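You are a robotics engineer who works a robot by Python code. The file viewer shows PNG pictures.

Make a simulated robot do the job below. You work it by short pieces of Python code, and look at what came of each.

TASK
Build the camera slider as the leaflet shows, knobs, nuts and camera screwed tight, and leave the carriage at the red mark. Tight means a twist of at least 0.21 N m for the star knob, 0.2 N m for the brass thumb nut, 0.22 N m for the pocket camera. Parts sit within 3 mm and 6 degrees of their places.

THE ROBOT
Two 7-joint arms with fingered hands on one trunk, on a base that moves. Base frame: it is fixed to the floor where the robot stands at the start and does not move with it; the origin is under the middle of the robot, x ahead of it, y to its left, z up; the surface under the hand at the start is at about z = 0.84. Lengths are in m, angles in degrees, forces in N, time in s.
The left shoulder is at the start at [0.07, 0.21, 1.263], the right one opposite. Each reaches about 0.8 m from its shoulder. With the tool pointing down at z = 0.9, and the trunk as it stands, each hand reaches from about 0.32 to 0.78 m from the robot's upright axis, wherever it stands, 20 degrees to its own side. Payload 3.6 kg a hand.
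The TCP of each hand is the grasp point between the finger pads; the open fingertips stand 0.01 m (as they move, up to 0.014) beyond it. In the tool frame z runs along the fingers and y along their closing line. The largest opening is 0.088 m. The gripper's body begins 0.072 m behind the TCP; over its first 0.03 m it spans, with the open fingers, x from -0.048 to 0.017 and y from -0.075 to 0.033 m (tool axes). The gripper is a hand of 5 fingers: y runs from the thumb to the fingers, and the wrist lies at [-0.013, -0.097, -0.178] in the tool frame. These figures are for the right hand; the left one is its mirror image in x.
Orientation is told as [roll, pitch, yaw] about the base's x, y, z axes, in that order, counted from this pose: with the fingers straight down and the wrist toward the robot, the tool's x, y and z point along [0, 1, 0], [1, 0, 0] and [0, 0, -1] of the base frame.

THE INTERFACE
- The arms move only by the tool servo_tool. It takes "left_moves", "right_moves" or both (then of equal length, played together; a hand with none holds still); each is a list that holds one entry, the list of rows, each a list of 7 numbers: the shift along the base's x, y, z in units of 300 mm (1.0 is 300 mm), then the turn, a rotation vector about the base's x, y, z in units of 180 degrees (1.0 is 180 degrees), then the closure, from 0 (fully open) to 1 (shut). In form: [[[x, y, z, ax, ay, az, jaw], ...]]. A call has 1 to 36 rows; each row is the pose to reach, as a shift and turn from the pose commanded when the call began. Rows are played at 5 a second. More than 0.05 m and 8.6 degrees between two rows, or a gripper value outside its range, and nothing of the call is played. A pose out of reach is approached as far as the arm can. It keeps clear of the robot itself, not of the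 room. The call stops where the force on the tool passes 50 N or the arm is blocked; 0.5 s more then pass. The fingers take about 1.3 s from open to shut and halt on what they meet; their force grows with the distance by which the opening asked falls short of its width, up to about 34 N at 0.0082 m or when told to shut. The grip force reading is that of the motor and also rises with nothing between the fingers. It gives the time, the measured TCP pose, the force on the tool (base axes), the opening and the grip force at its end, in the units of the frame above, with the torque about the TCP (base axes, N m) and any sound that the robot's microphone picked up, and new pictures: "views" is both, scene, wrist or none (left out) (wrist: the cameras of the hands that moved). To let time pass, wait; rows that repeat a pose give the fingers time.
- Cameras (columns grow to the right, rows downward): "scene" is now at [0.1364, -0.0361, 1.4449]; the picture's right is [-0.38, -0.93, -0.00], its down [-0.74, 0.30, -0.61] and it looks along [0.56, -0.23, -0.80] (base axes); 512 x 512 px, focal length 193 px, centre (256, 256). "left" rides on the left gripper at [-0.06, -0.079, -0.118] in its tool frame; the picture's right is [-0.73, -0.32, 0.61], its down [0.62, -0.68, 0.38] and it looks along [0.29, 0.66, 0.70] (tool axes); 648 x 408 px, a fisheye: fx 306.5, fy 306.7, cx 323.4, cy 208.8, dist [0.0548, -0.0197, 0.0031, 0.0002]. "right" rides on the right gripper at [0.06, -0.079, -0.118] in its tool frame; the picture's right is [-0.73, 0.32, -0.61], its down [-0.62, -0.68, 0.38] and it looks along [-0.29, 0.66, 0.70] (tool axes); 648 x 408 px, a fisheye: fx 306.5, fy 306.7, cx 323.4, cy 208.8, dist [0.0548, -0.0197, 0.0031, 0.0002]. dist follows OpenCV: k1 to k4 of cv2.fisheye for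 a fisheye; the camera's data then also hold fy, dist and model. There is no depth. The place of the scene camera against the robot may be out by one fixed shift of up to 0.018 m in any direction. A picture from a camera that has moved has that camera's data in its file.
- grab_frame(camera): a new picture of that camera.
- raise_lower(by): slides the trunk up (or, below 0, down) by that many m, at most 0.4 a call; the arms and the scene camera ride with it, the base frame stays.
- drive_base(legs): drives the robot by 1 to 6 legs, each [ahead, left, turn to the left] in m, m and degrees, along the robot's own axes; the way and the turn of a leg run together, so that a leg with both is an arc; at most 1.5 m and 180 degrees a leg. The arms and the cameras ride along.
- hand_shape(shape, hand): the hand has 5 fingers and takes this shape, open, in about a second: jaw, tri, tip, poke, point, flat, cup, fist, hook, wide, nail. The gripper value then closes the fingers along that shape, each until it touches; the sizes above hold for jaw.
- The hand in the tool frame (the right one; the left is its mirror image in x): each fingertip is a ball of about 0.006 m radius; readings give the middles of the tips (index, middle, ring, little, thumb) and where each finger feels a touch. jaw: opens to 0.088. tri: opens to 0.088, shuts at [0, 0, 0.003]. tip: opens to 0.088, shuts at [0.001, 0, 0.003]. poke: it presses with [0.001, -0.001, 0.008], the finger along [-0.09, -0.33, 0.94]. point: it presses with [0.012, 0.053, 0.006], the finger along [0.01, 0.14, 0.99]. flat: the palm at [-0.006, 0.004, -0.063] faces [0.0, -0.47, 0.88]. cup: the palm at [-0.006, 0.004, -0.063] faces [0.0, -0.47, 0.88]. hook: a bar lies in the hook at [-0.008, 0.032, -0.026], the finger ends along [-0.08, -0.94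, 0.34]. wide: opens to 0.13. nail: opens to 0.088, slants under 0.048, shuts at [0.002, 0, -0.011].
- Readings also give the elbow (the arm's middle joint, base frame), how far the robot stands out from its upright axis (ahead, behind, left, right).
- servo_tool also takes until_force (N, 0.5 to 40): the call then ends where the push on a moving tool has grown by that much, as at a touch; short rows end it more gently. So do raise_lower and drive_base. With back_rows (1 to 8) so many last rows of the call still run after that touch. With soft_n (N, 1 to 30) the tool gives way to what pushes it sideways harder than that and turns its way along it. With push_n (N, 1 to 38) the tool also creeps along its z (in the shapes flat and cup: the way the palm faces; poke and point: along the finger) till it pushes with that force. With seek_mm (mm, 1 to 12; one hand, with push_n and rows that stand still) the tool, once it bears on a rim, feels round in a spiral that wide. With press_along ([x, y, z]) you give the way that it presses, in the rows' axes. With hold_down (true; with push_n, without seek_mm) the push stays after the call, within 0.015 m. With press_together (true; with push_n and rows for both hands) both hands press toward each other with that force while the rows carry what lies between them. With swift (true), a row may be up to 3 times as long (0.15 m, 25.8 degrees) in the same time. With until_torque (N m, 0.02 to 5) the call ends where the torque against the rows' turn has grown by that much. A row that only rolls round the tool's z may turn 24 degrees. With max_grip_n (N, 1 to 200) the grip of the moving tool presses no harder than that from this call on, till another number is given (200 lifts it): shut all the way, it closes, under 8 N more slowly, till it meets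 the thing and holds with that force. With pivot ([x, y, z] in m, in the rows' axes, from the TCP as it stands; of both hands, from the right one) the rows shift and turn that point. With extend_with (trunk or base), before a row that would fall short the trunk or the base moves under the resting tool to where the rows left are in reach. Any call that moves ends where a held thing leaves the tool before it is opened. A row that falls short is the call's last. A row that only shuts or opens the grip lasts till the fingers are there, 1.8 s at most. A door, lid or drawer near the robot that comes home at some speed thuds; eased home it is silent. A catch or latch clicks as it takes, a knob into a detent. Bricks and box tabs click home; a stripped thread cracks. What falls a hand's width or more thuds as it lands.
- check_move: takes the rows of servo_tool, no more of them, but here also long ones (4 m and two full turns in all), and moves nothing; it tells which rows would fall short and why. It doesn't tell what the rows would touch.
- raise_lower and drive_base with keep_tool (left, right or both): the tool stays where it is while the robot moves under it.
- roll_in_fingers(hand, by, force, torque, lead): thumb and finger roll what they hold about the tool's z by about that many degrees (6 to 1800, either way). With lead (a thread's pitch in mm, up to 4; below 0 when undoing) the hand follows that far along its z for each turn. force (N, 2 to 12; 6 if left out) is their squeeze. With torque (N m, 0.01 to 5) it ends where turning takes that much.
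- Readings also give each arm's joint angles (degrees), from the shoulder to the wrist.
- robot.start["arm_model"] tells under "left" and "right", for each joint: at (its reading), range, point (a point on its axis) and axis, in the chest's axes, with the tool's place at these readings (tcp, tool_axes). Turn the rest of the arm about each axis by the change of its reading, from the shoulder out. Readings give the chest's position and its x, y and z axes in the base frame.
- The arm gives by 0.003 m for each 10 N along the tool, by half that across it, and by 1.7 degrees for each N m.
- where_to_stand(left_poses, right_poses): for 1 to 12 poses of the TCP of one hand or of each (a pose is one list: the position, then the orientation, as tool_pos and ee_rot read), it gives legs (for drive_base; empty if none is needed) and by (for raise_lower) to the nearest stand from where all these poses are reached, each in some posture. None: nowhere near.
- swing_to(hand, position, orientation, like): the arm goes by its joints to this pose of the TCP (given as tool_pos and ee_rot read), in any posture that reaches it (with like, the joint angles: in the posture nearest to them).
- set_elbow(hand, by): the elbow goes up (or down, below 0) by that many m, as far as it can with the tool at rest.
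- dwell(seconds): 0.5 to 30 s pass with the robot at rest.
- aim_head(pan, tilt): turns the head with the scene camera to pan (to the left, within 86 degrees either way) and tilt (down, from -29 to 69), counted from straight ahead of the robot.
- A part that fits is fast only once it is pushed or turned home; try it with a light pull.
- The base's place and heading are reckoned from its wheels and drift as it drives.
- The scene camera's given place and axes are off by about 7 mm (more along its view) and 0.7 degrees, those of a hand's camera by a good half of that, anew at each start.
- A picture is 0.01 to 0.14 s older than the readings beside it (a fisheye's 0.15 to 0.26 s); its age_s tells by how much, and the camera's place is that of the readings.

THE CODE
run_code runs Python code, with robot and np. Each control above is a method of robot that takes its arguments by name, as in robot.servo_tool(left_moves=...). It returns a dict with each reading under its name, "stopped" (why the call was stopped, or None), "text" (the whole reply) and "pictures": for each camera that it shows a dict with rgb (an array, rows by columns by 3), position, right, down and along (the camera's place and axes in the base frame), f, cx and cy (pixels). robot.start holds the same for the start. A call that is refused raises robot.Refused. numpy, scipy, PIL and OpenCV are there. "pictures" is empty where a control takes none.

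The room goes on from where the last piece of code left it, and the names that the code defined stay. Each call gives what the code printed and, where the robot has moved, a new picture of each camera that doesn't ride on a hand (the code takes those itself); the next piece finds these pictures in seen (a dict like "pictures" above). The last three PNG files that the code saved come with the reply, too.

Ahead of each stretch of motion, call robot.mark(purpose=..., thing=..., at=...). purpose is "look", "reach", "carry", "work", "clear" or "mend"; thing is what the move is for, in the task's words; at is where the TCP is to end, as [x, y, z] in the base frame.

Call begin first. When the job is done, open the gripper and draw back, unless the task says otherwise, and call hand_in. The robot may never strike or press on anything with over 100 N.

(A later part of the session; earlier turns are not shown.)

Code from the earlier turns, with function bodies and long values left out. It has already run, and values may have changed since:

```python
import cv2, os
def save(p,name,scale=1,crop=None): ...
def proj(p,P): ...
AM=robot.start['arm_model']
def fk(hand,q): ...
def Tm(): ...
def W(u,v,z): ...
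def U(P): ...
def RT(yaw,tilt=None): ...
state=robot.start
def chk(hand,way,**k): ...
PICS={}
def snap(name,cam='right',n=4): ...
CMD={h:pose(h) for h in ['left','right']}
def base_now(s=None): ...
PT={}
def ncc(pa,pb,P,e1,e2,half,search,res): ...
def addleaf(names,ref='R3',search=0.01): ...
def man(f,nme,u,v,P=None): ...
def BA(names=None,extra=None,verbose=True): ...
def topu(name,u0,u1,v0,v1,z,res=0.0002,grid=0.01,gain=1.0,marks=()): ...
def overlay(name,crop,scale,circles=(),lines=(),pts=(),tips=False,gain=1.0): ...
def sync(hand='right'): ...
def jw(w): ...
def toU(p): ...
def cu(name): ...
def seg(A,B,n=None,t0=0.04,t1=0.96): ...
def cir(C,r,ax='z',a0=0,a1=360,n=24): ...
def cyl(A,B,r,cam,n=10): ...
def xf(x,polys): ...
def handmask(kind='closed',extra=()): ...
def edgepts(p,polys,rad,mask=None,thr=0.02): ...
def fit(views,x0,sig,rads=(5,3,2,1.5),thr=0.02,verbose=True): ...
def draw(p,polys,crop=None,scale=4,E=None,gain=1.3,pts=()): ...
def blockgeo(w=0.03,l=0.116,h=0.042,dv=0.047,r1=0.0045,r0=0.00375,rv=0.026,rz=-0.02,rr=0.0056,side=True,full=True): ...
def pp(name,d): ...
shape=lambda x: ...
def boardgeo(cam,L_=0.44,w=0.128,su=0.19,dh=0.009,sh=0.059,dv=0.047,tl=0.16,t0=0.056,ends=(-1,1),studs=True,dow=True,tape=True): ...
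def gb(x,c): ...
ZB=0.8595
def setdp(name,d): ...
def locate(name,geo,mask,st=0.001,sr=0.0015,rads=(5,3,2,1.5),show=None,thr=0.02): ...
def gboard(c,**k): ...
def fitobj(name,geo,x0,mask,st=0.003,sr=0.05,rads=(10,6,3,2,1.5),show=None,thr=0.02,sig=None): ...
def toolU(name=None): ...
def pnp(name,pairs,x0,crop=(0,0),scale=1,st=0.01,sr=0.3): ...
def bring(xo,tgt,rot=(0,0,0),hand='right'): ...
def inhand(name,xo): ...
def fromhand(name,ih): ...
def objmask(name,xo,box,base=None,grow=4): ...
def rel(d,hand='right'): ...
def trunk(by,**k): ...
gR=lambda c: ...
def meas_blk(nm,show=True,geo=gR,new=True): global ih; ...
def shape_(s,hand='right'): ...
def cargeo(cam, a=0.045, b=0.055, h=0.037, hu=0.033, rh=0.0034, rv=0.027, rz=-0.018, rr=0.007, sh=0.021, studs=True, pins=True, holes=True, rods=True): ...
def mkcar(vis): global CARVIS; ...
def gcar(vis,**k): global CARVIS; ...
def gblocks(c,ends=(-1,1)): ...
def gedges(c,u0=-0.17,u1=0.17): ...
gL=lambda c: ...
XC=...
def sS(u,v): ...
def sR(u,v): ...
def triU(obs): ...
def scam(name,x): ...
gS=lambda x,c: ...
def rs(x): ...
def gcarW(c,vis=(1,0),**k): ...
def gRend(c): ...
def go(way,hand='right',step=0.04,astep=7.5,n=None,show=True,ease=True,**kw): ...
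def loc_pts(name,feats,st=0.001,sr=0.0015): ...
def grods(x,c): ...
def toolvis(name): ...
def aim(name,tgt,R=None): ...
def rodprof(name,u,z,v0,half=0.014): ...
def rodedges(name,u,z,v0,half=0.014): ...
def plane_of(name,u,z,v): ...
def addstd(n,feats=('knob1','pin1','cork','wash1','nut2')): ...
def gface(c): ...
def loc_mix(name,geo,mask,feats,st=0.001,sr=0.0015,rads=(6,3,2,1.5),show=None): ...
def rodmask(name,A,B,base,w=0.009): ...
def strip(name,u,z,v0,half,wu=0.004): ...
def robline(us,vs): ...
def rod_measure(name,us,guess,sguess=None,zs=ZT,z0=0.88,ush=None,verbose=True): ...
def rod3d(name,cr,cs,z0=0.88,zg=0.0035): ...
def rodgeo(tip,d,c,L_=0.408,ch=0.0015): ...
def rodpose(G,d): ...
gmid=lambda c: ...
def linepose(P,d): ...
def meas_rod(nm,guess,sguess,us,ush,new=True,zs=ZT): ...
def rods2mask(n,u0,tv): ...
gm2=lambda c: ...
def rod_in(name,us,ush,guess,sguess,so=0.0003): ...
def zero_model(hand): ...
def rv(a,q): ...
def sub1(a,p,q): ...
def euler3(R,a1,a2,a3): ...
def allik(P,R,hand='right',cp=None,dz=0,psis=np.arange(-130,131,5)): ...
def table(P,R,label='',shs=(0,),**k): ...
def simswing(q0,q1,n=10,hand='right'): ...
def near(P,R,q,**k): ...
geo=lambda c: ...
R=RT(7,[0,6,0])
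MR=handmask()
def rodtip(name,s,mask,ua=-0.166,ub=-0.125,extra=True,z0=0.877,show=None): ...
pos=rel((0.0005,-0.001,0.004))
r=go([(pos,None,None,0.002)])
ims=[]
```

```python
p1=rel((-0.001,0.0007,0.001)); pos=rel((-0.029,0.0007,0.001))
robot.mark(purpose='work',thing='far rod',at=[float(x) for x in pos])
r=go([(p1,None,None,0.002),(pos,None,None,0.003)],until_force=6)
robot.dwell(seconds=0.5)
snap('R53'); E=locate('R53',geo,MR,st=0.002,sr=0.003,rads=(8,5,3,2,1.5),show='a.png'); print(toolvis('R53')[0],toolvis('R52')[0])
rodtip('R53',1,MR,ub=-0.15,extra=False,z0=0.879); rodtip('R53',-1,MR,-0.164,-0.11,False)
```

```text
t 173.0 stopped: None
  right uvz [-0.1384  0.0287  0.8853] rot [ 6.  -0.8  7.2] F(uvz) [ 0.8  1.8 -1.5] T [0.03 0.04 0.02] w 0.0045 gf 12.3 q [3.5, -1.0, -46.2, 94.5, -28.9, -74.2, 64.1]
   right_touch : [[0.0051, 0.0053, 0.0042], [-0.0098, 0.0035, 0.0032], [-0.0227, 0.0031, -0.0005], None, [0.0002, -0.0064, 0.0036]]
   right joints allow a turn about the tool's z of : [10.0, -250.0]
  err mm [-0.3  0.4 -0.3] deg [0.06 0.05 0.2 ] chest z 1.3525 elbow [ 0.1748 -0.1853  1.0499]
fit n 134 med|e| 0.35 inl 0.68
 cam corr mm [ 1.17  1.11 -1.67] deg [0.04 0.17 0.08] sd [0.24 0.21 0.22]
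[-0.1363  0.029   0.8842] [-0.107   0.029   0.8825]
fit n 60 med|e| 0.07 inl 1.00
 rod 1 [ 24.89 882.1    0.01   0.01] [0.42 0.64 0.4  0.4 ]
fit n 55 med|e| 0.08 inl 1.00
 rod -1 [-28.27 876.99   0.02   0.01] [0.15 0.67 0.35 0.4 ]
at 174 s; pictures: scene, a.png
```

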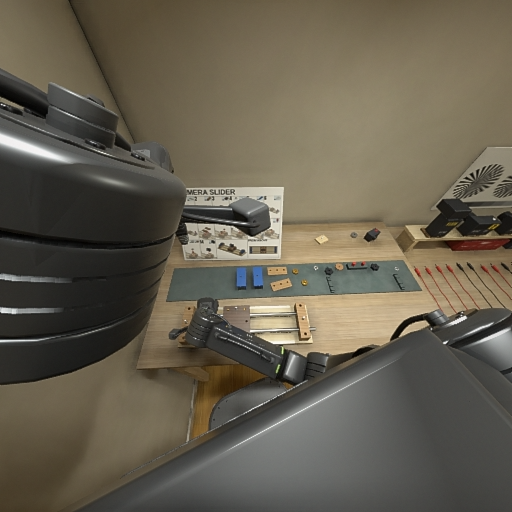

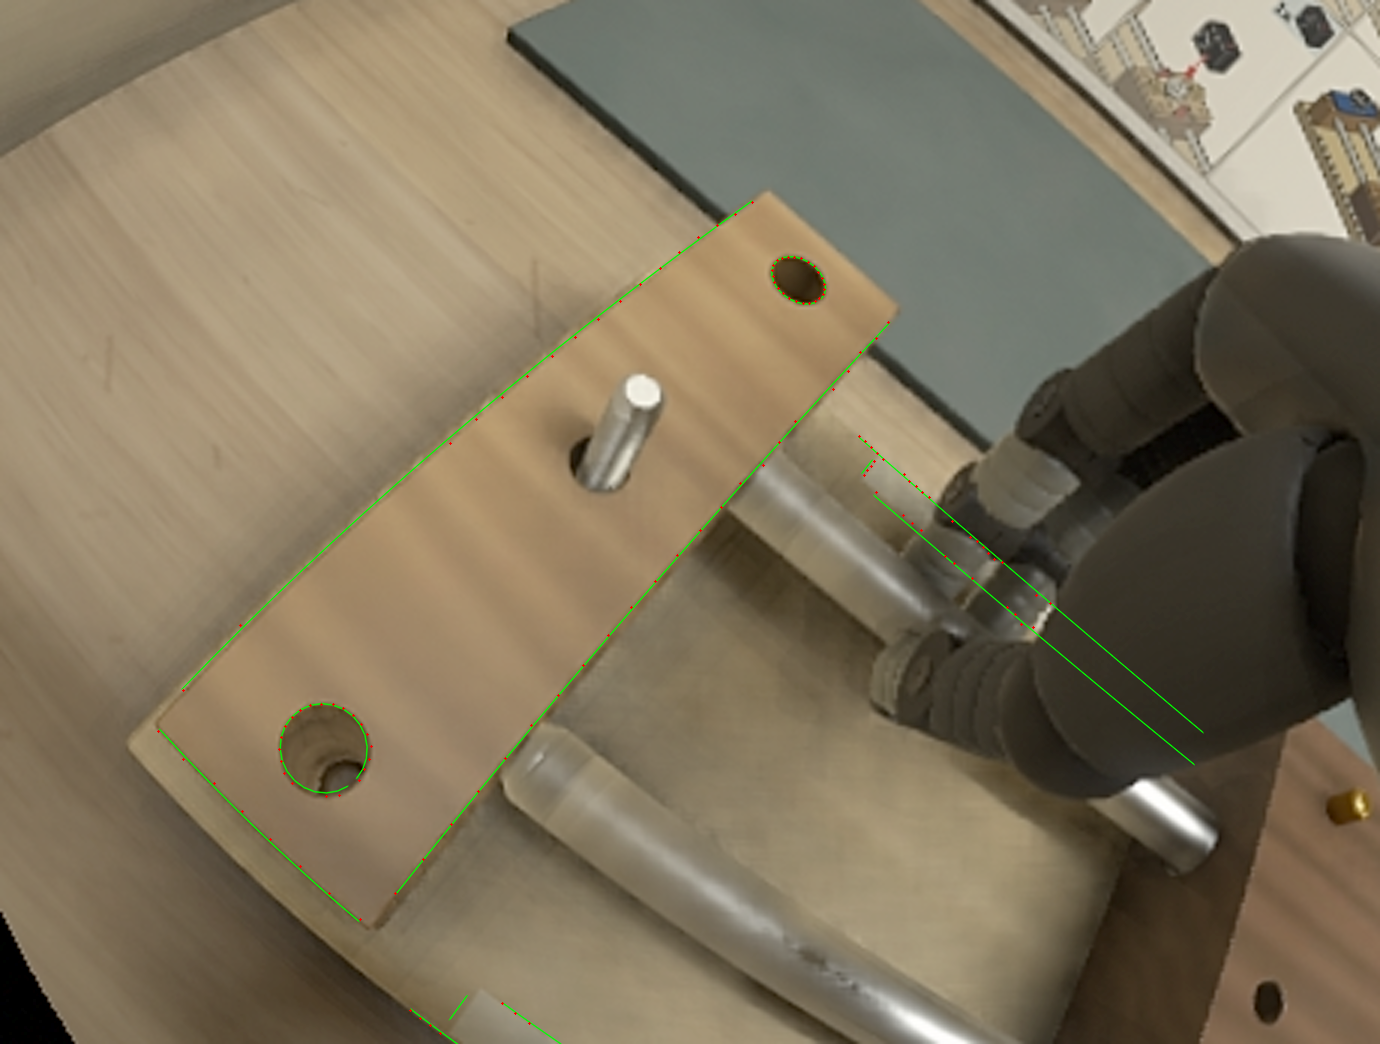

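```python
print(U(CMD['right'][0]), AM['right']['range'])
R=RT(7,[0,8,0])
pos=rel((0.0095,-0.0245-0.029,0.8797-0.8842))
print(U(pos))
up=rel((0,0,0.02))
way=[(up,None,None,0.02),(pos+[0,0,0.022],R,None,0.03),(pos,R,None,0.01),(pos+Tm()@np.array([-0.03,0,0.005]),None,None,0.02)]
chk('right',way)
table(pos,R,'start'); table(way[-1][0],R,'end')
# carriage position now
x=XC.copy(); x[0]=-0.031
p=cu('R53')
for du in(-0.031,):
    x[0]=du; G=xf(x,[cir((-0.033,0,0),0.0033),cir((-0.028,0.04,0.005),0.0025),seg((-0.045,-0.055,0),(-0.045,0.055,0),20)])
    save(draw(p,G,crop=(340,220,500,408),scale=5),'a.png')
```

```text
[-0.1381  0.0283  0.8856] [[-66.0, 170.0], [-23.0, 147.0], [-147.0, 147.0], [2.0, 144.0], [-164.0, 164.0], [-81.0, 81.0], [-172.0, 172.0]]
[-0.1286 -0.0252  0.8811]
8 every row is in reach
right fingertips at the last pose, as now bent (base frame): [[0.488, 0.076, 0.883], [0.483, 0.061, 0.882], [0.478, 0.048, 0.883], [0.473, 0.036, 0.891], [0.467, 0.075, 0.883]]
start
   sh0 N psi -65..-25 best -50 mg 14 [-13.  -9. -39. 100. -40. -66.  56.] [ 0.17 -0.28  1.05]
   sh0 N psi 80..90 best 90 mg 5 [  78.  -10. -142.  100.   33.  -75.  159.] [0.04 0.03 1.27]
   sh0 F psi -65..-25 best -50 mg 14 [ -13.   -9.  -39.  100.  140.   66. -124.] [ 0.17 -0.28  1.05]
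   sh0 F psi 80..90 best 90 mg 5 [  78.  -10. -142.  100. -147.   75.  -21.] [0.04 0.03 1.27]
end
   sh0 N psi -60..-25 best -45 mg 12 [ -7. -10. -43.  96. -40. -69.  61.] [ 0.15 -0.25  1.05]
   sh0 N psi 80..95 best 90 mg 7 [  78.  -13. -140.   96.   36.  -73.  156.] [0.03 0.02 1.27]
   sh0 F psi -60..-25 best -45 mg 12 [  -7.  -10.  -43.   96.  140.   69. -119.] [ 0.15 -0.25  1.05]
   sh0 F psi 80..95 best 90 mg 7 [  78.  -13. -140.   96. -144.   73.  -24.] [0.03 0.02 1.27]
at 174 s; pictures: scene, a.png
```

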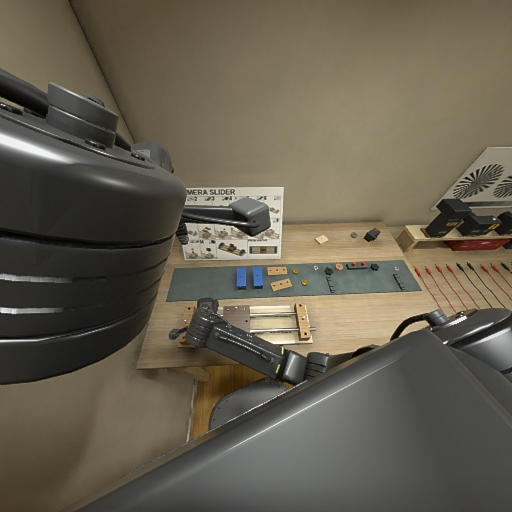

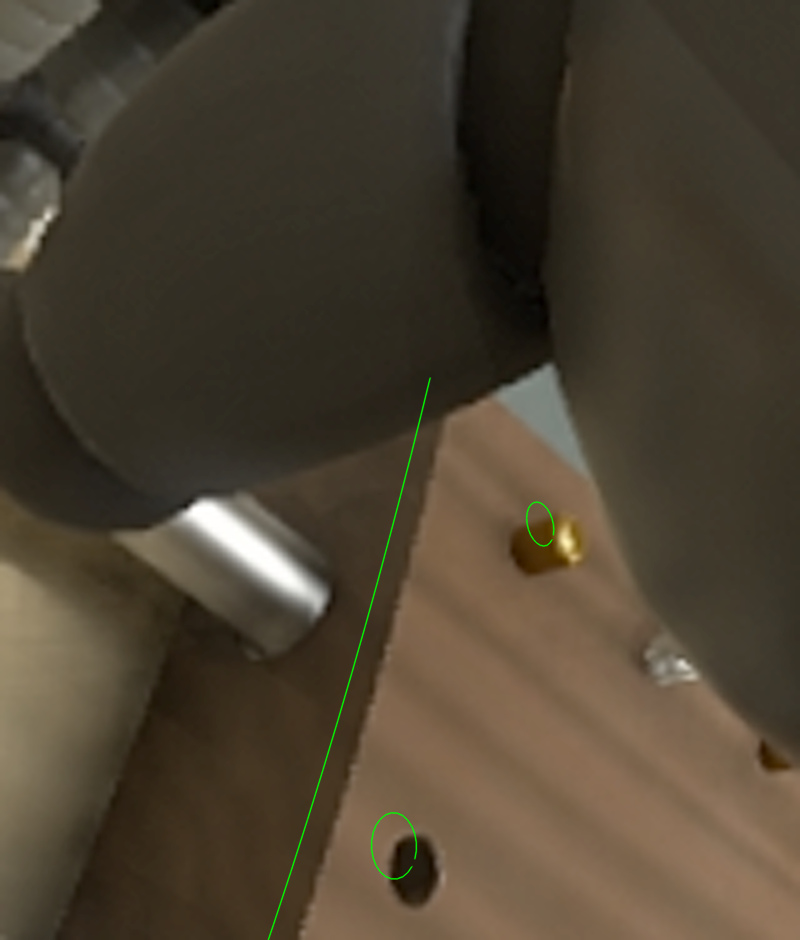

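```python
robot.mark(purpose='clear',thing='far rod',at=[float(x) for x in up])
r=go([(None,None,jw(0.027))])
robot.mark(purpose='reach',thing='near rod',at=[float(x) for x in pos])
r=go([(up,None,None,0.015),(pos+[0,0,0.022],R,None,0.03),(pos+[0,0,0.008],R,None,0.014),(pos,R,None,0.008)])
r=go([(None,None,1.0)],max_grip_n=12)
robot.dwell(seconds=0.5)
snap('R54'); E=locate('R54',geo,MR,st=0.0015,sr=0.002,rads=(8,5,3,2,1.5),show='a.png'); print(toolvis('R54')[0])
rodtip('R54',-1,MR,-0.166,-0.145,False,z0=0.876,show='b.png')
```

```text
t 174.9 stopped: None
  right uvz [-0.1398  0.0287  0.8868] rot [ 6.  -0.8  7.2] F(uvz) [ 0.2 -0.  -0.4] T [-0.04 -0.    0.  ] w 0.0279 gf 0.1 q [3.5, -1.1, -46.1, 94.6, -28.8, -74.3, 64.1]
   left_mean force : [0.0, -0.08, -0.06]
   right_mean force : [0.15, -0.52, -0.72]
   right joints allow a turn about the tool's z of : [10.0, -250.0]
  err mm [-1.7  0.4  1.2] deg [0.06 0.05 0.2 ] chest z 1.3544 elbow [ 0.173  -0.1847  1.0485]
t 177.0 stopped: None
  right uvz [-0.1287 -0.0253  0.881 ] rot [ 7.9 -1.1  7. ] F(uvz) [ 0.4  0.5 -0.3] T [ 0.03  0.   -0.02] w 0.0278 gf 0.1 q [-3.6, 0.9, -50.3, 100.2, -33.9, -74.1, 68.7]
   right joints allow a turn about the tool's z of : [10.0, -280.0]
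  err mm [-0.1 -0.1 -0.1] deg [ 0.13 -0.03  0.03] chest z 1.3543 elbow [ 0.1971 -0.2202  1.0456]
t 178.7 stopped: None
  right uvz [-0.1287 -0.0254  0.881 ] rot [ 8.  -1.1  7.1] F(uvz) [-0.3 -1.  -0.1] T [-0.01 -0.    0.07] w 0.0054 gf 11.8 q [-3.6, 0.9, -50.3, 100.2, -33.8, -74.1, 68.7]
   left_mean force : [-0.04, 0.0, -0.09]
   right_mean force : [-0.1, -0.16, -0.02]
   right_touch : [[0.0047, 0.0051, 0.0025], [-0.0084, 0.0041, 0.0024], [-0.0232, 0.0019, -0.0005], None, [-0.0001, -0.0068, 0.0031]]
   right joints allow a turn about the tool's z of : [10.0, -280.0]
  err mm [-0.1 -0.2 -0.1] deg [0.12 0.07 0.13] chest z 1.3543 elbow [ 0.1981 -0.2173  1.0468]
fit n 276 med|e| 0.38 inl 0.80
 cam corr mm [ 0.71  0.19 -1.6 ] deg [ 0.12 -0.03 -0.04] sd [0.19 0.11 0.23]
[-0.1275 -0.0244  0.8799]
fit n 59 med|e| 0.06 inl 0.93
 rod -1 [-27.41 877.96  -0.01  -0.01] [0.46 0.69 0.39 0.4 ]
at 179 s; pictures: scene, a.png, b.png
```

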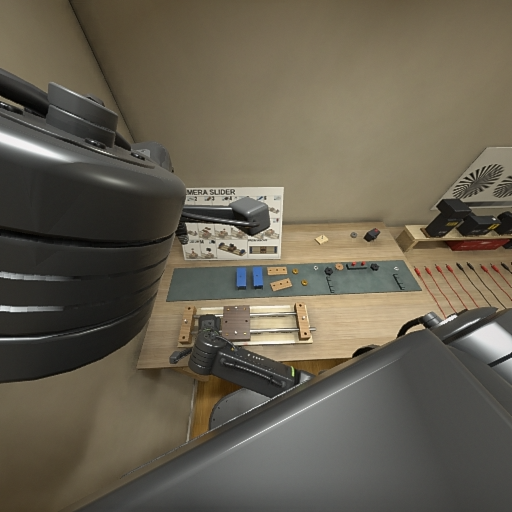

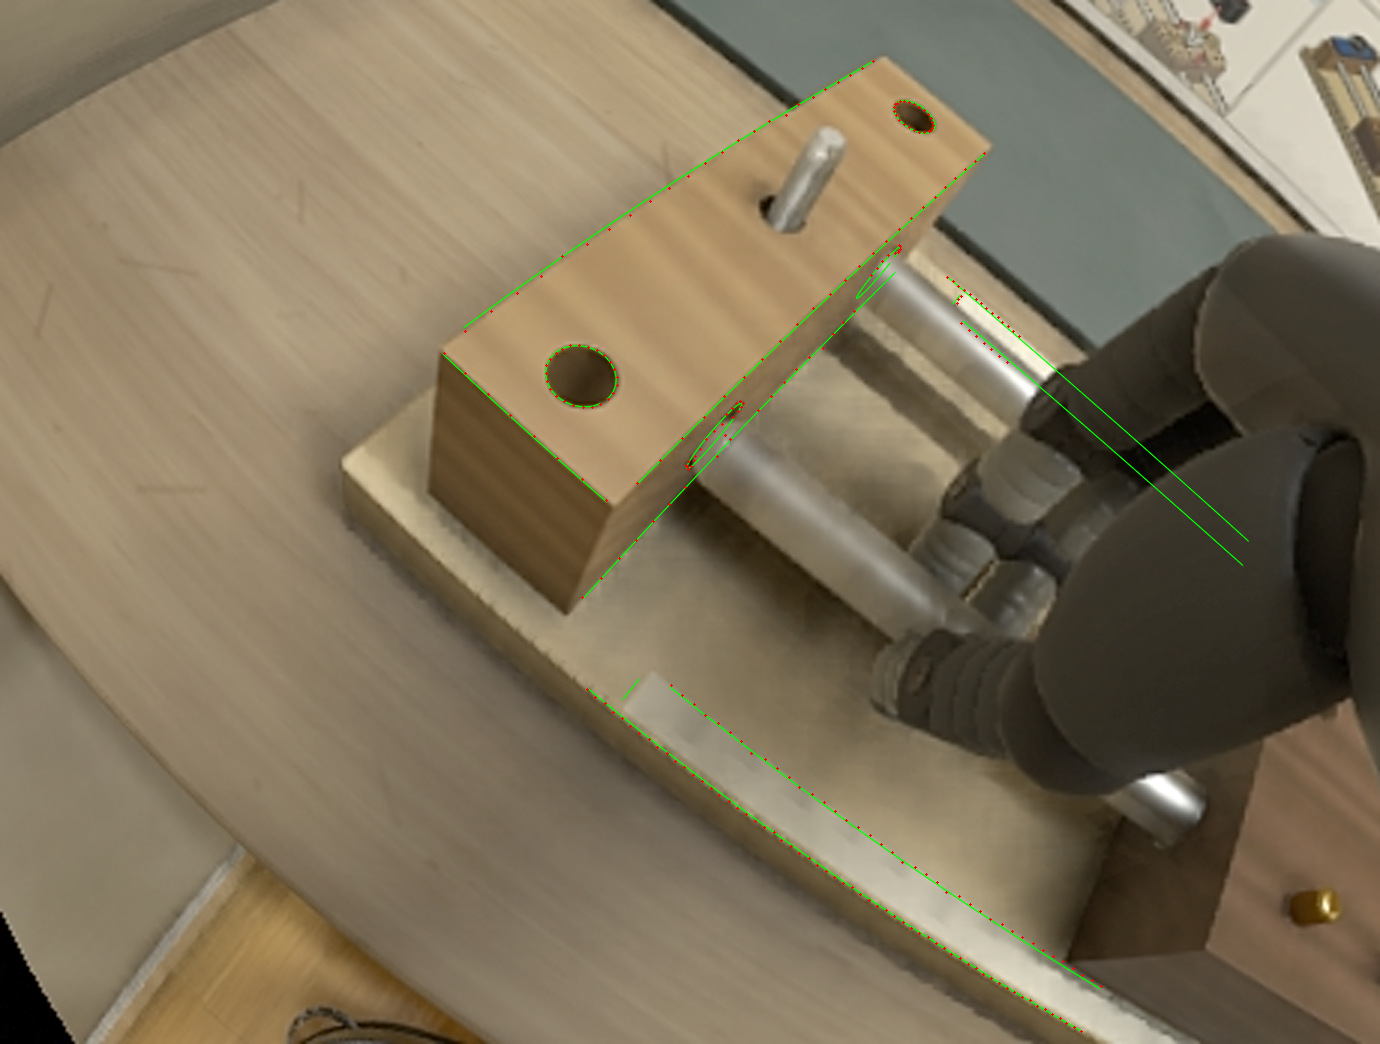

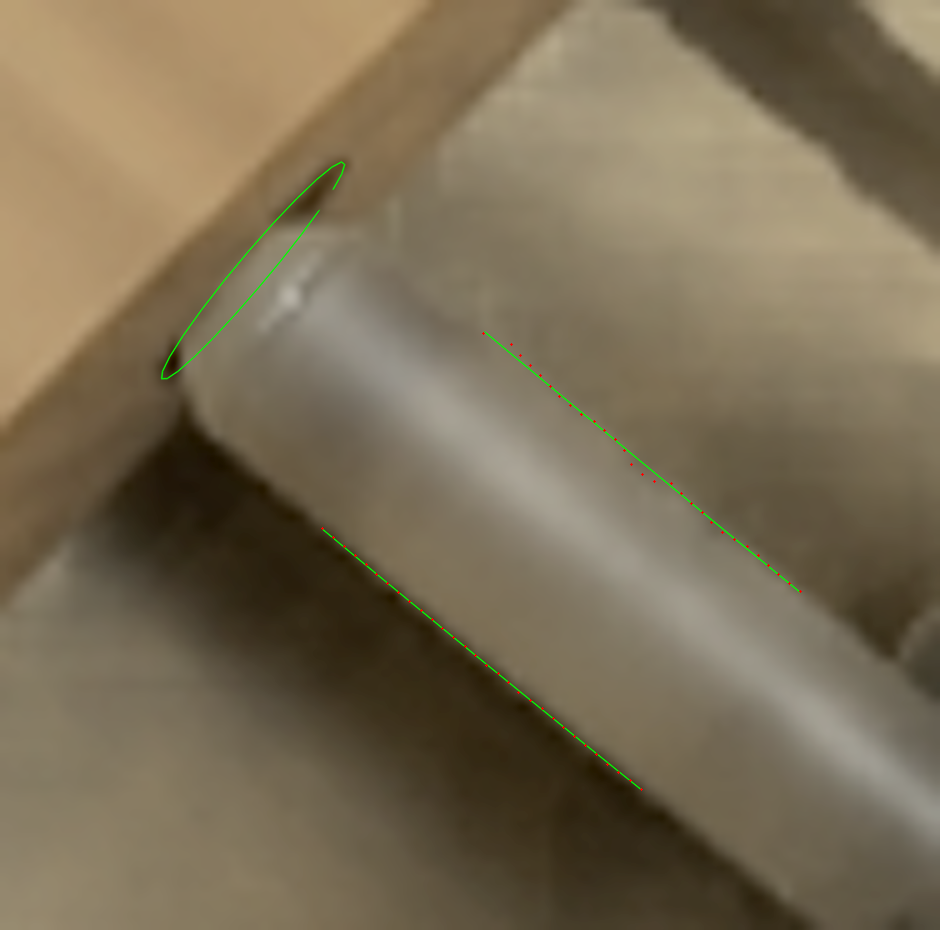

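```python
p=cu('R54'); row=[]; x=(-0.0274,0.8775)
for ut in (-0.1753,-0.1743,-0.1733,-0.172):
    G=[cir((ut,x[0],x[1]),0.0043,'u',-60,200,30),cir((ut+0.0022,x[0],x[1]),0.006,'u',-30,200,30)]
    c=proj(p,np.array([-0.173,x[0],x[1]])).round().astype(int)
    row.append(draw(p,G,crop=(c[0]-20,c[1]-20,c[0]+20,c[1]+20),scale=8))
save(np.hstack(row),'b.png')
p1=rel((0,0.0003,0.0032)); pos=rel((-0.029,0.0003,0.0036))
robot.mark(purpose='work',thing='near rod',at=[float(x) for x in pos])
r=go([(p1,None,None,0.002),(p1+Tm()@np.array([-0.003,0,0.0002]),None,None,0.0015),(pos,None,None,0.003)],until_force=7)
robot.dwell(seconds=0.5)
snap('R55'); geo2=lambda c:gblocks(c,(-1,))+gedges(c,-0.17,-0.09)[::2]+[seg((-0.2197,-0.0645,ZB),(-0.2197,-0.03,ZB),10)]
E=locate('R55',geo2,MR,st=0.0015,sr=0.002,rads=(8,5,3,2,1.5),show='a.png'); print(toolvis('R55')[0],toolvis('R54')[0])
```

```text
t 182.5 stopped: None
  right uvz [-0.1578 -0.0255  0.884 ] rot [ 8.  -1.1  7.1] F(uvz) [ 1.8  0.6 -2.2] T [-0.03  0.06  0.07] w 0.0045 gf 11.6 q [1.4, -1.6, -54.0, 95.2, -32.8, -76.3, 72.1]
   right_touch : [[0.0048, 0.0051, 0.0023], [-0.0089, 0.0043, 0.0016], [-0.0229, 0.0021, -0.0004], None, [-0.0005, -0.0077, 0.0032]]
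   right joints allow a turn about the tool's z of : [10.0, -270.0]
  err mm [-0.2 -0.6 -0.7] deg [0.12 0.07 0.13] chest z 1.3544 elbow [ 0.1745 -0.1997  1.0475]
fit n 203 med|e| 0.30 inl 0.83
 cam corr mm [-0.03 -0.37 -2.53] deg [ 0.25 -0.03  0.1 ] sd [0.22 0.13 0.21]
[-0.156  -0.0242  0.8824] [-0.1275 -0.0244  0.8799]
at 183 s; pictures: scene, b.png, a.png
```

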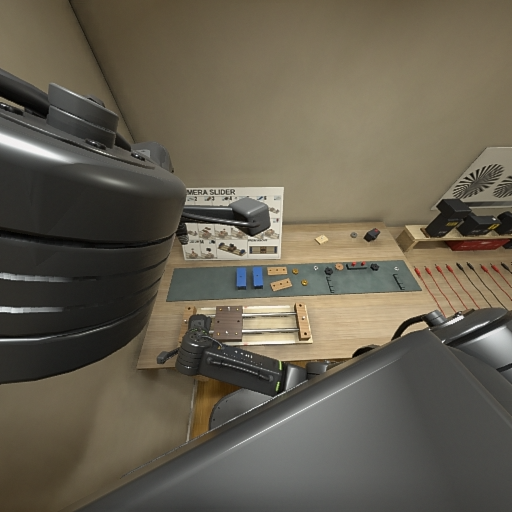

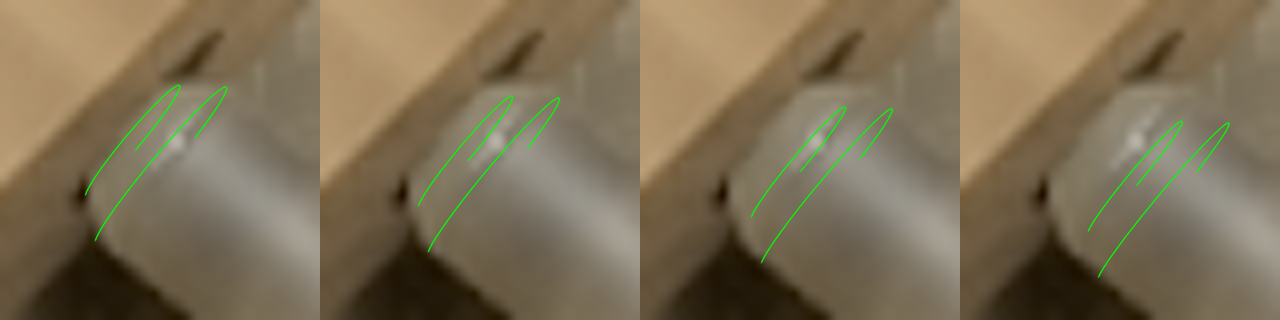

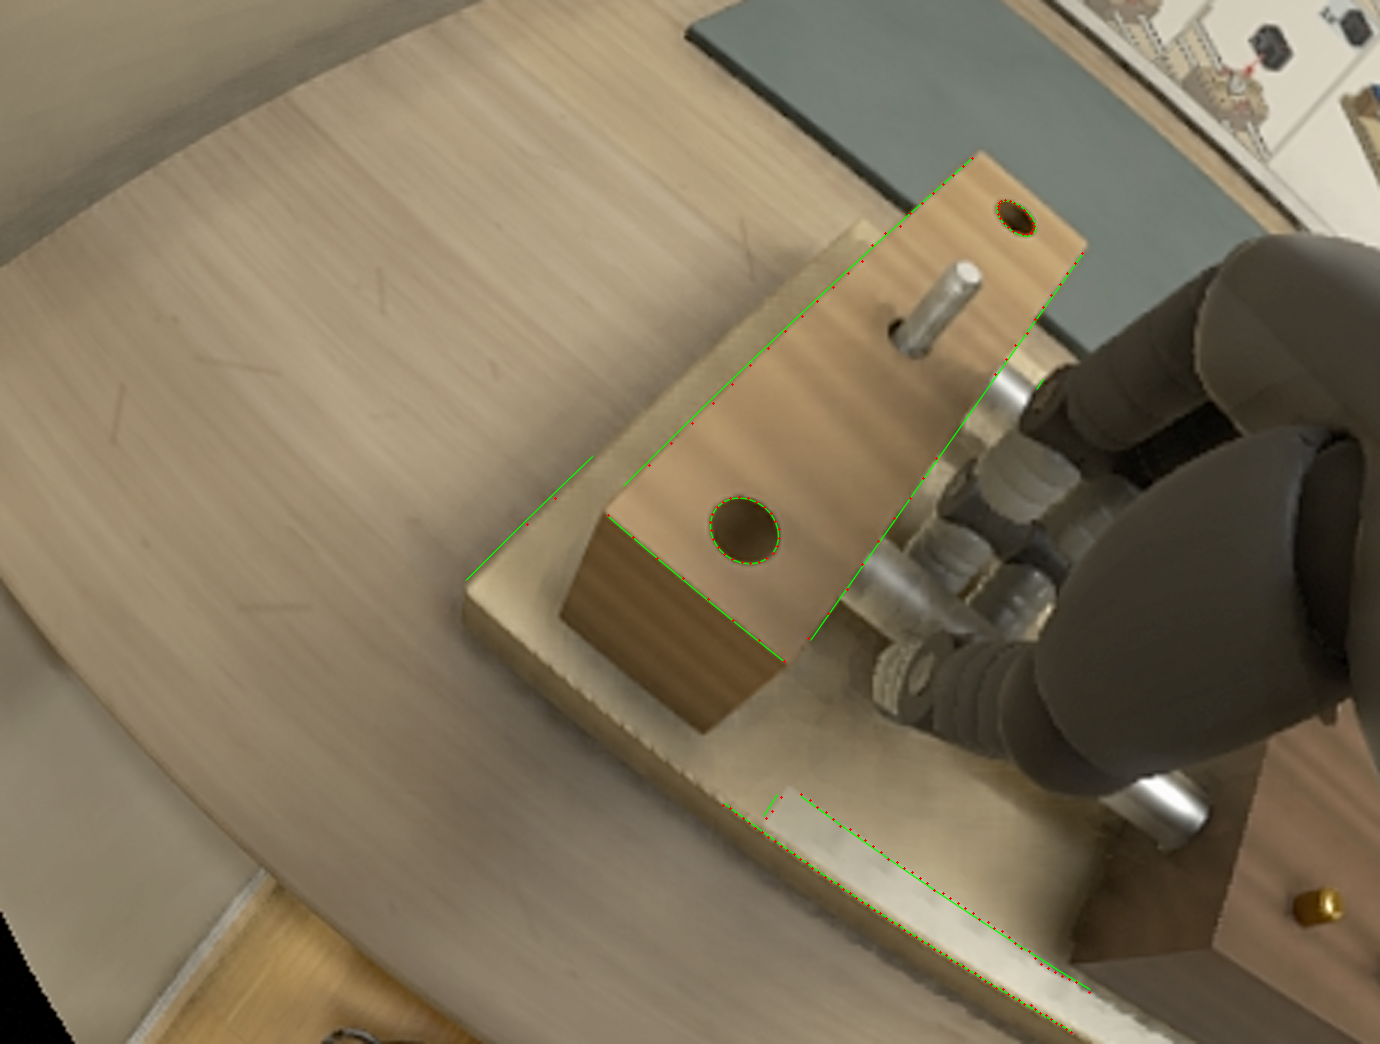

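```python
snap('S56','scene',8)
save(np.vstack([topu('S56',-0.25,0.28,-0.09,0.27,0.88,res=0.0005,grid=0.05)]),'a.png')
for t in (0,8,12,16):
    table(W(0.046,0.181,0.882),RT(-86,[0,t,0]),'pick tilt %d'%t)
    table(W(-0.192,0,0.905),RT(94,[0,-t,0]),'  place')
print([k for k in PT], [k for k in PICS])
```

```text
pick tilt 0
   sh0 N psi 55..65 best 60 mg 5 [  79.    8. -139.   62.   94.  -76.  165.] [0.13 0.07 1.27]
   sh0 F psi 55..65 best 60 mg 5 [  79.    8. -139.   62.  -86.   76.  -15.] [0.13 0.07 1.27]
  place
   sh0 N psi -75..75 best 15 mg 40 [ 51.  17. -91.  88.  50. -40.   4.] [0.18 0.03 1.16]
   sh0 F psi -65..-10 best -30 mg 17 [  22.    7.  -51.   88. -144.   62.  155.] [ 0.18 -0.08  1.08]
   sh0 F psi 25..70 best 50 mg 24 [  74.   10. -123.   88. -133.   21. -144.] [0.13 0.07 1.26]
pick tilt 8
   sh0 N psi 40..60 best 45 mg 5 [  76.   18. -126.   69.   82.  -75.  167.] [0.18 0.08 1.27]
   sh0 F psi 40..60 best 55 mg 11 [  81.   14. -136.   69.  -90.   70.  -13.] [0.16 0.08 1.29]
  place
   sh0 N psi -55..80 best 25 mg 35 [  60.   12. -100.   84.   57.  -44.    9.] [0.15 0.04 1.2 ]
   sh0 F psi -55..-10 best -25 mg 11 [  28.    5.  -57.   84. -144.   69.  161.] [ 0.16 -0.06  1.09]
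   sh0 F psi 30..80 best 55 mg 19 [  78.    4. -126.   84. -116.   26. -153.] [0.1  0.07 1.27]
pick tilt 12
   sh0 N psi 35..60 best 40 mg 5 [  75.   22. -122.   72.   78.  -74.  167.] [0.2  0.08 1.26]
   sh0 F psi 35..60 best 50 mg 13 [  80.   18. -132.   72.  -94.   68.  -12.] [0.18 0.09 1.28]
  place
   sh0 N psi -45..80 best 25 mg 32 [  60.    9. -100.   82.   59.  -48.    8.] [0.14 0.04 1.2 ]
   sh0 F psi -45..-15 best -25 mg 9 [  29.    3.  -57.   82. -146.   72.  162.] [ 0.15 -0.06  1.09]
   sh0 F psi 30..80 best 60 mg 16 [  81.    0. -129.   82. -107.   26. -156.] [0.09 0.06 1.29]
pick tilt 16
   sh0 N psi 25..60 best 35 mg 6 [  73.   26. -118.   75.   75.  -73.  166.] [0.22 0.08 1.26]
   sh0 F psi 25..60 best 45 mg 15 [  79.   22. -128.   75.  -98.   66.  -12.] [0.2  0.09 1.28]
  place
   sh0 N psi -30..80 best 30 mg 29 [  64.    6. -104.   79.   64.  -49.    9.] [0.12 0.05 1.21]
   sh0 F psi -30..-15 best -20 mg 6 [  33.    2.  -62.   79. -143.   74.  166.] [ 0.14 -0.05  1.11]
   sh0 F psi 35..80 best 65 mg 11 [  83.   -4. -132.   79.  -98.   27. -161.] [0.07 0.05 1.3 ]
['An', 'Am', 'Af', 'Bn', 'Bm', 'Bf', 'Cn', 'Cf', 'cap1', 'cap2', 'lf0', 'lf1', 'lf2', 'lf3', 'lf4', 'lf5', 'lf6', 'lf7', 'lf8', 'lf9', 'lf10', 'lf12', 'lf13', 'lf14', 'lf15', 'lf16', 'lf18', 'lf19', 'lf20', 'lf21', 'lf22', 'cFL', 'cNL', 'cFR', 'cNR', 'sL', 'sR', 'dFL', 'dNL', 'dFR', 'dNR', 'mat', 'redF', 'redN', 'nut1', 'nut2', 'knob1', 's1a', 's1b', 's1c', 's2a', 's2b', 's2c', 'pin1', 'cork', 'wash1'] ['S0', 'L0', 'R0', 'S1', 'L1', 'S2', 'L2', 'R2', 'R3', 'R4', 'R5', 'R6', 'R7', 'R8', 'R9', 'R10', 'R11', 'R12', 'R13', 'R14', 'R15', 'R16', 'R17', 'R18', 'R19', 'R20', 'R21', 'R22', 'R23', 'R24', 'S3', 'R25', 'R26', 'R27', 'R28', 'R29', 'S4', 'R30', 'R31', 'R32', 'R33', 'R34', 'R35', 'R36', 'R37',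 'R38', 'R39', 'R40', 'R41', 'S5', 'R42', 'R43', 'R44', 'R45', 'R46', 'R47', 'R48', 'R49', 'R50', 'R51', 'R52', 'R53', 'R54', 'R55', 'S56']
at 183 s; pictures: a.png
```

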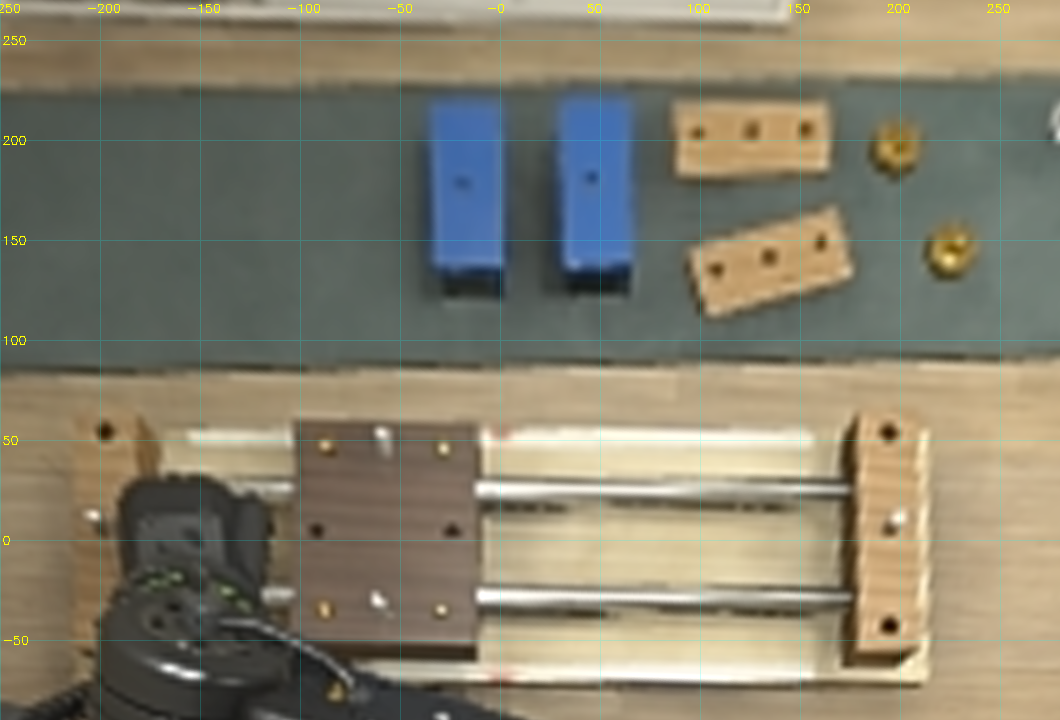

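```python
def closeups(P,r=0.06,k=8,names=None,size=330,gain=1.3):
    L=[]
    for n in (names or PICS):
        if PICS[n]['cam']=='scene': continue
        p=cu(n); d=np.linalg.norm(p['position']-P); uv=proj(p,np.array(P))
        if 15<uv[0]<633 and 15<uv[1]<393 and (p['cam']!='right' or not MR[int(uv[1]),int(uv[0])]) and (np.array(P)-p['position'])@p['along']>0: L.append((d,n,uv))
    L.sort(key=lambda x:x[0]); ims=[]
    for d,n,uv in L[:k]:
        h=int(310*r/d); im=cv2.getRectSubPix(PICS[n]['rgb'],(2*h,2*h),(float(uv[0]),float(uv[1])))
        im=cv2.resize(im,(size,size),interpolation=cv2.INTER_CUBIC); im=(255*(im/255.)**(1/gain)).astype(np.uint8)
        cv2.putText(im,'%s %.2f'%(n,d),(3,14),0,0.5,(255,255,0),1); ims.append(im)
    while len(ims)%4: ims.append(np.zeros((size,size,3),np.uint8))
    return np.vstack([np.hstack(ims[i:i+4]) for i in range(0,len(ims),4)])
save(closeups(np.array([0.015,0.17,0.865]),0.075,12),'a.png')
print(U(PT['cap1']),U(PT['cap2']))
```

```text
[-0.019   0.18    0.8808] [0.0457 0.1812 0.8807]
at 183 s; pictures: a.png
```

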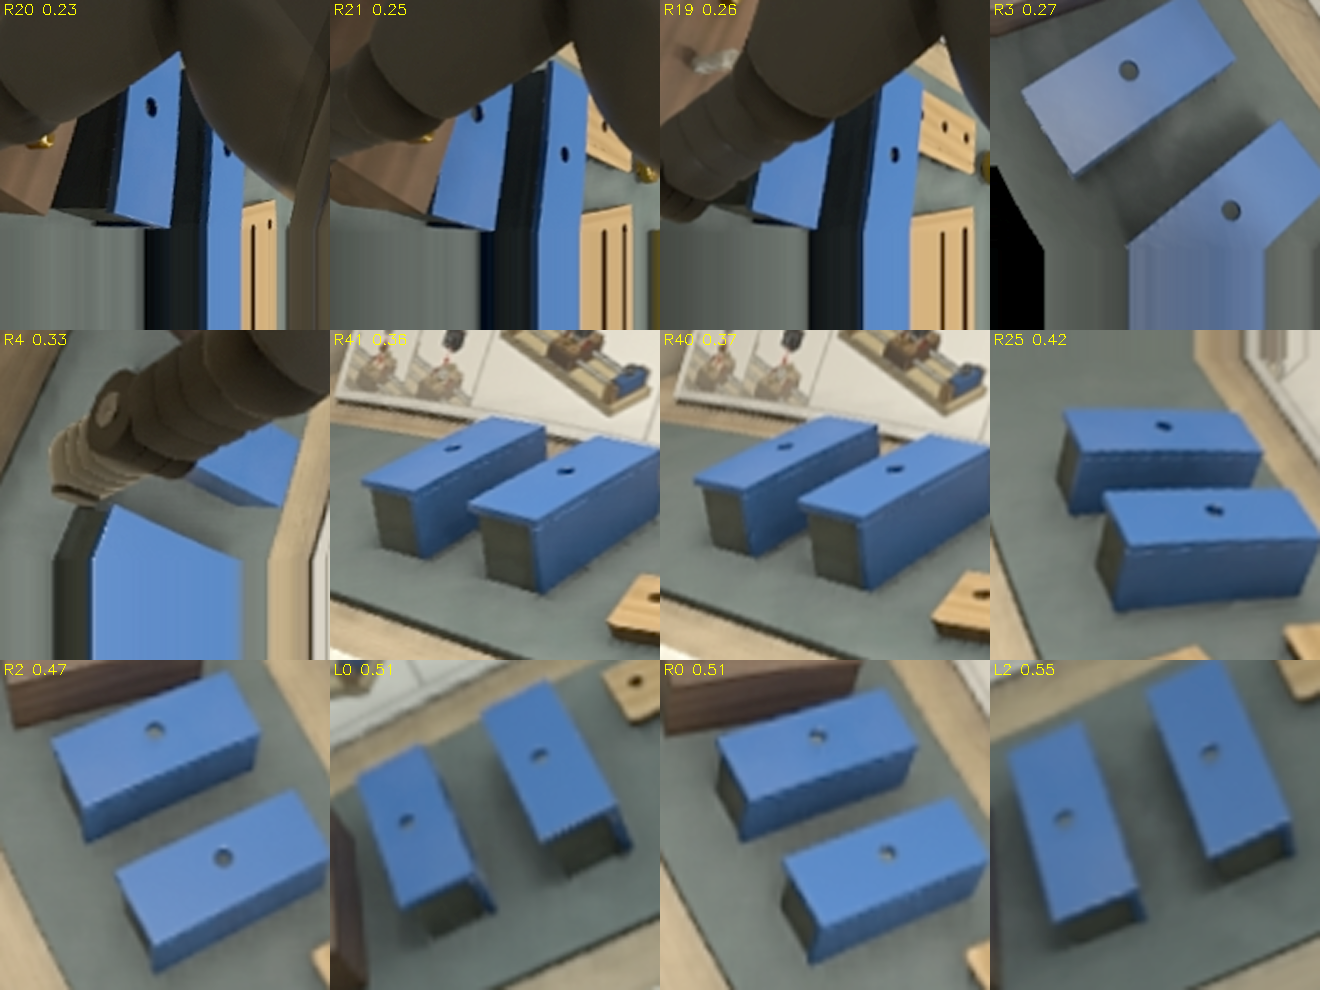

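```python
Rp=RT(-86,[0,8,0]); hov=W(0.0477,0.175,0.925)
table(hov,Rp,'hover'); table(W(0.0477,0.175,0.878),Rp,'pick')
up=W(-0.13,-0.01,0.96)
table(up,RT(-10,[0,12,0]),'up')
o=[x for x in allik(hov,Rp) if x[1]==0 and x[2]==0 and x[0]==45][0]; q1=o[4]
o0=[x for x in allik(up,RT(-10,[0,12,0])) if x[1]==0 and x[2]==0 and x[0]==-40][0]; print(o0)
simswing(o0[4],q1)
print(state['left_joint angles'],U(state['left_tool_pos']),U(state['left_elbow']))
c,Rc=base_now(); p,R,pts=fk('left',np.array(state['left_joint angles'])); print([U(c+Rc@x).round(2) for x in pts])
```

```text
hover
   sh0 F psi 45..60 best 55 mg 9 [  88.   16. -138.   79.  -88.   71.  -10.] [0.17 0.09 1.33]
pick
   sh0 N psi 40..65 best 45 mg 4 [  76.   18. -126.   70.   81.  -75.  168.] [0.18 0.08 1.27]
   sh0 F psi 40..65 best 55 mg 11 [  80.   14. -136.   70.  -91.   69.  -11.] [0.16 0.08 1.28]
up
   sh0 N psi 85..85 best 85 mg 2 [  91.   -8. -135.  109.   48.  -78.  170.] [0.05 0.05 1.34]
   sh0 F psi 85..105 best 95 mg 7 [  96.  -14. -140.  109. -127.   72.   -5.] [0.02 0.03 1.36]
(np.int64(-40), 0, 0, np.float64(-11.852206572496613), array([  0.0217,  -4.2355, -48.7634, 109.3286, -34.8061, -92.8522,  75.0527]), array([ 0.1637, -0.2095,  1.0506]))
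  0.0 tcp [-0.13 -0.01  0.96] wrist [-0.097 -0.108  1.135] elbow [ 0.16 -0.21  1.05] cam [-0.18 -0.08  1.09] z [-0.21  0.   -0.98]
  0.1 tcp [-0.178 -0.029  0.964] wrist [-0.116 -0.114  1.138] elbow [ 0.16 -0.17  1.05] cam [-0.2  -0.09  1.1 ] z [-0.32 -0.07 -0.94]
  0.2 tcp [-0.205 -0.05   0.958] wrist [-0.128 -0.117  1.134] elbow [ 0.16 -0.13  1.06] cam [-0.22 -0.1   1.1 ] z [-0.37 -0.16 -0.92]
  0.3 tcp [-0.212 -0.064  0.943] wrist [-0.135 -0.114  1.123] elbow [ 0.15 -0.09  1.08] cam [-0.22 -0.11  1.09] z [-0.36 -0.25 -0.9 ]
  0.4 tcp [-0.202 -0.065  0.921] wrist [-0.135 -0.102  1.109] elbow [ 0.15 -0.05  1.1 ] cam [-0.22 -0.09  1.07] z [-0.32 -0.31 -0.89]
  0.5 tcp [-0.177 -0.051  0.899] wrist [-0.13  -0.08   1.094] elbow [ 0.15 -0.01  1.13] cam [-0.21 -0.07  1.04] z [-0.27 -0.35 -0.9 ]
  0.6 tcp [-0.141 -0.021  0.882] wrist [-0.119 -0.047  1.082] elbow [0.16 0.02 1.16] cam [-0.19 -0.03  1.02] z [-0.23 -0.35 -0.91]
  0.7 tcp [-0.098  0.021  0.874] wrist [-0.103 -0.005  1.075] elbow [0.16 0.04 1.19] cam [-0.16  0.03  1.01] z [-0.2  -0.31 -0.93]
  0.8 tcp [-0.051  0.071  0.878] wrist [-0.082  0.045  1.077] elbow [0.17 0.06 1.23] cam [-0.13  0.1   1.  ] z [-0.18 -0.24 -0.95]
  0.9 tcp [-0.002  0.124  0.895] wrist [-0.055  0.1    1.09 ] elbow [0.18 0.08 1.26] cam [-0.08  0.16  1.02] z [-0.17 -0.13 -0.98]
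  1.0 tcp [0.048 0.175 0.925] wrist [-0.022  0.156  1.114] elbow [0.19 0.09 1.3 ] cam [-0.02  0.23  1.05] z [-0.14  0.   -0.99]
[156.0, 15.1, -106.0, 137.7, 77.1, -76.1, 124.1] [-0.0761  0.0013  1.3686] [-0.2742 -0.2548  1.6273]
[array([-0.12, -0.34,  1.35]), array([-0.18, -0.36,  1.35]), array([-0.22, -0.34,  1.44]), array([-0.28, -0.26,  1.63]), array([-0.2 , -0.22,  1.59]), array([-0.04, -0.17,  1.48]), array([-0.06, -0.12,  1.46])]
at 183 s; pictures: none, as the robot has not moved
```

```python
def best(P,R,wb=0,dz=0,psis=np.arange(-80,101,10),hand='right'):
    o=[x for x in allik(P,R,hand=hand,dz=dz,psis=psis) if x[1]==0 and x[2]==wb]
    if not o: return None
    return max(o,key=lambda x:x[3])
def mg(P,R,**k):
    b=best(P,R,**k); return (-99,0) if b is None else (int(b[3]),int(b[0]))
for dz in (0,0.05):
  for tu in (0,10,20,30):
    for tv in (0,10):
        Ra=RT(-86,[tu,tv,0]); Rb=RT(94,[-tu,-tv,0])
        print(dz,tu,tv,'pick',mg(W(0.048,0.175,0.878),Ra,dz=dz),'hover',mg(W(0.048,0.175,0.95),Ra,dz=dz),'| hover',mg(W(-0.192,0.006,0.96),Rb,dz=dz),'place',mg(W(-0.192,0.006,0.90),Rb,dz=dz))
for dz in (0,0.05):
  for tv in (0,6,-6):
    for tu in (0,-8):
        Ra=RT(4,[tu,tv,0]); Rb=RT(184,[-tu,-tv,0])
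        print('wide',dz,tu,tv,'pick',mg(W(0.042,0.181,0.88),Ra,dz=dz),'hover',mg(W(0.042,0.181,0.95),Ra,dz=dz),'| hover',mg(W(-0.186,0,0.96),Rb,dz=dz),'place',mg(W(-0.186,0,0.90),Rb,dz=dz))
```

```text
0 0 0 pick (5, 60) hover (2, 60) | hover (40, 30) place (39, 10)
0 0 10 pick (4, 40) hover (1, 60) | hover (34, 30) place (33, 20)
0 10 0 pick (-6, 70) hover (-4, 60) | hover (41, 20) place (38, 10)
0 10 10 pick (-1, 70) hover (-1, 60) | hover (34, 30) place (33, 20)
0 20 0 pick (1, 70) hover (0, 70) | hover (40, 20) place (37, 10)
0 20 10 pick (8, 60) hover (6, 60) | hover (34, 20) place (31, 20)
0 30 0 pick (1, 70) hover (0, 70) | hover (38, 20) place (34, 10)
0 30 10 pick (4, 60) hover (2, 60) | hover (32, 30) place (28, 20)
0.05 0 0 pick (6, 60) hover (4, 60) | hover (39, 20) place (35, 10)
0.05 0 10 pick (8, 40) hover (3, 40) | hover (33, 30) place (30, 10)
0.05 10 0 pick (-2, 40) hover (-5, 70) | hover (39, 10) place (34, 10)
0.05 10 10 pick (-1, 20) hover (-2, 60) | hover (33, 20) place (29, 10)
0.05 20 0 pick (2, 70) hover (1, 70) | hover (37, 10) place (32, 10)
0.05 20 10 pick (8, 60) hover (7, 60) | hover (32, 20) place (26, 10)
0.05 30 0 pick (3, 70) hover (0, 70) | hover (35, 10) place (27, 10)
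0.05 30 10 pick (8, -80) hover (3, 60) | hover (29, 20) place (21, 10)
wide 0 0 0 pick (21, 40) hover (17, 40) | hover (10, 60) place (6, 60)
wide 0 -8 0 pick (26, 30) hover (21, 30) | hover (15, 50) place (11, 50)
wide 0 0 6 pick (26, 30) hover (21, 30) | hover (3, 70) place (-99, 0)
wide 0 -8 6 pick (31, 30) hover (26, 30) | hover (8, 50) place (6, 50)
wide 0 0 -6 pick (17, 40) hover (14, 40) | hover (16, 50) place (13, 50)
wide 0 -8 -6 pick (22, 40) hover (18, 40) | hover (18, 50) place (17, 40)
wide 0.05 0 0 pick (25, 30) hover (20, 40) | hover (7, 60) place (-99, 0)
wide 0.05 -8 0 pick (30, 30) hover (24, 30) | hover (12, 50) place (6, 30)
wide 0.05 0 6 pick (30, 30) hover (24, 30) | hover (0, 70) place (-99, 0)
wide 0.05 -8 6 pick (34, 20) hover (30, 30) | hover (7, 50) place (-99, 0)
wide 0.05 0 -6 pick (22, -70) hover (16, 40) | hover (14, 50) place (4, 40)
wide 0.05 -8 -6 pick (24, 30) hover (21, 40) | hover (17, 40) place (13, 30)
at 183 s; pictures: none, as the robot has not moved
```

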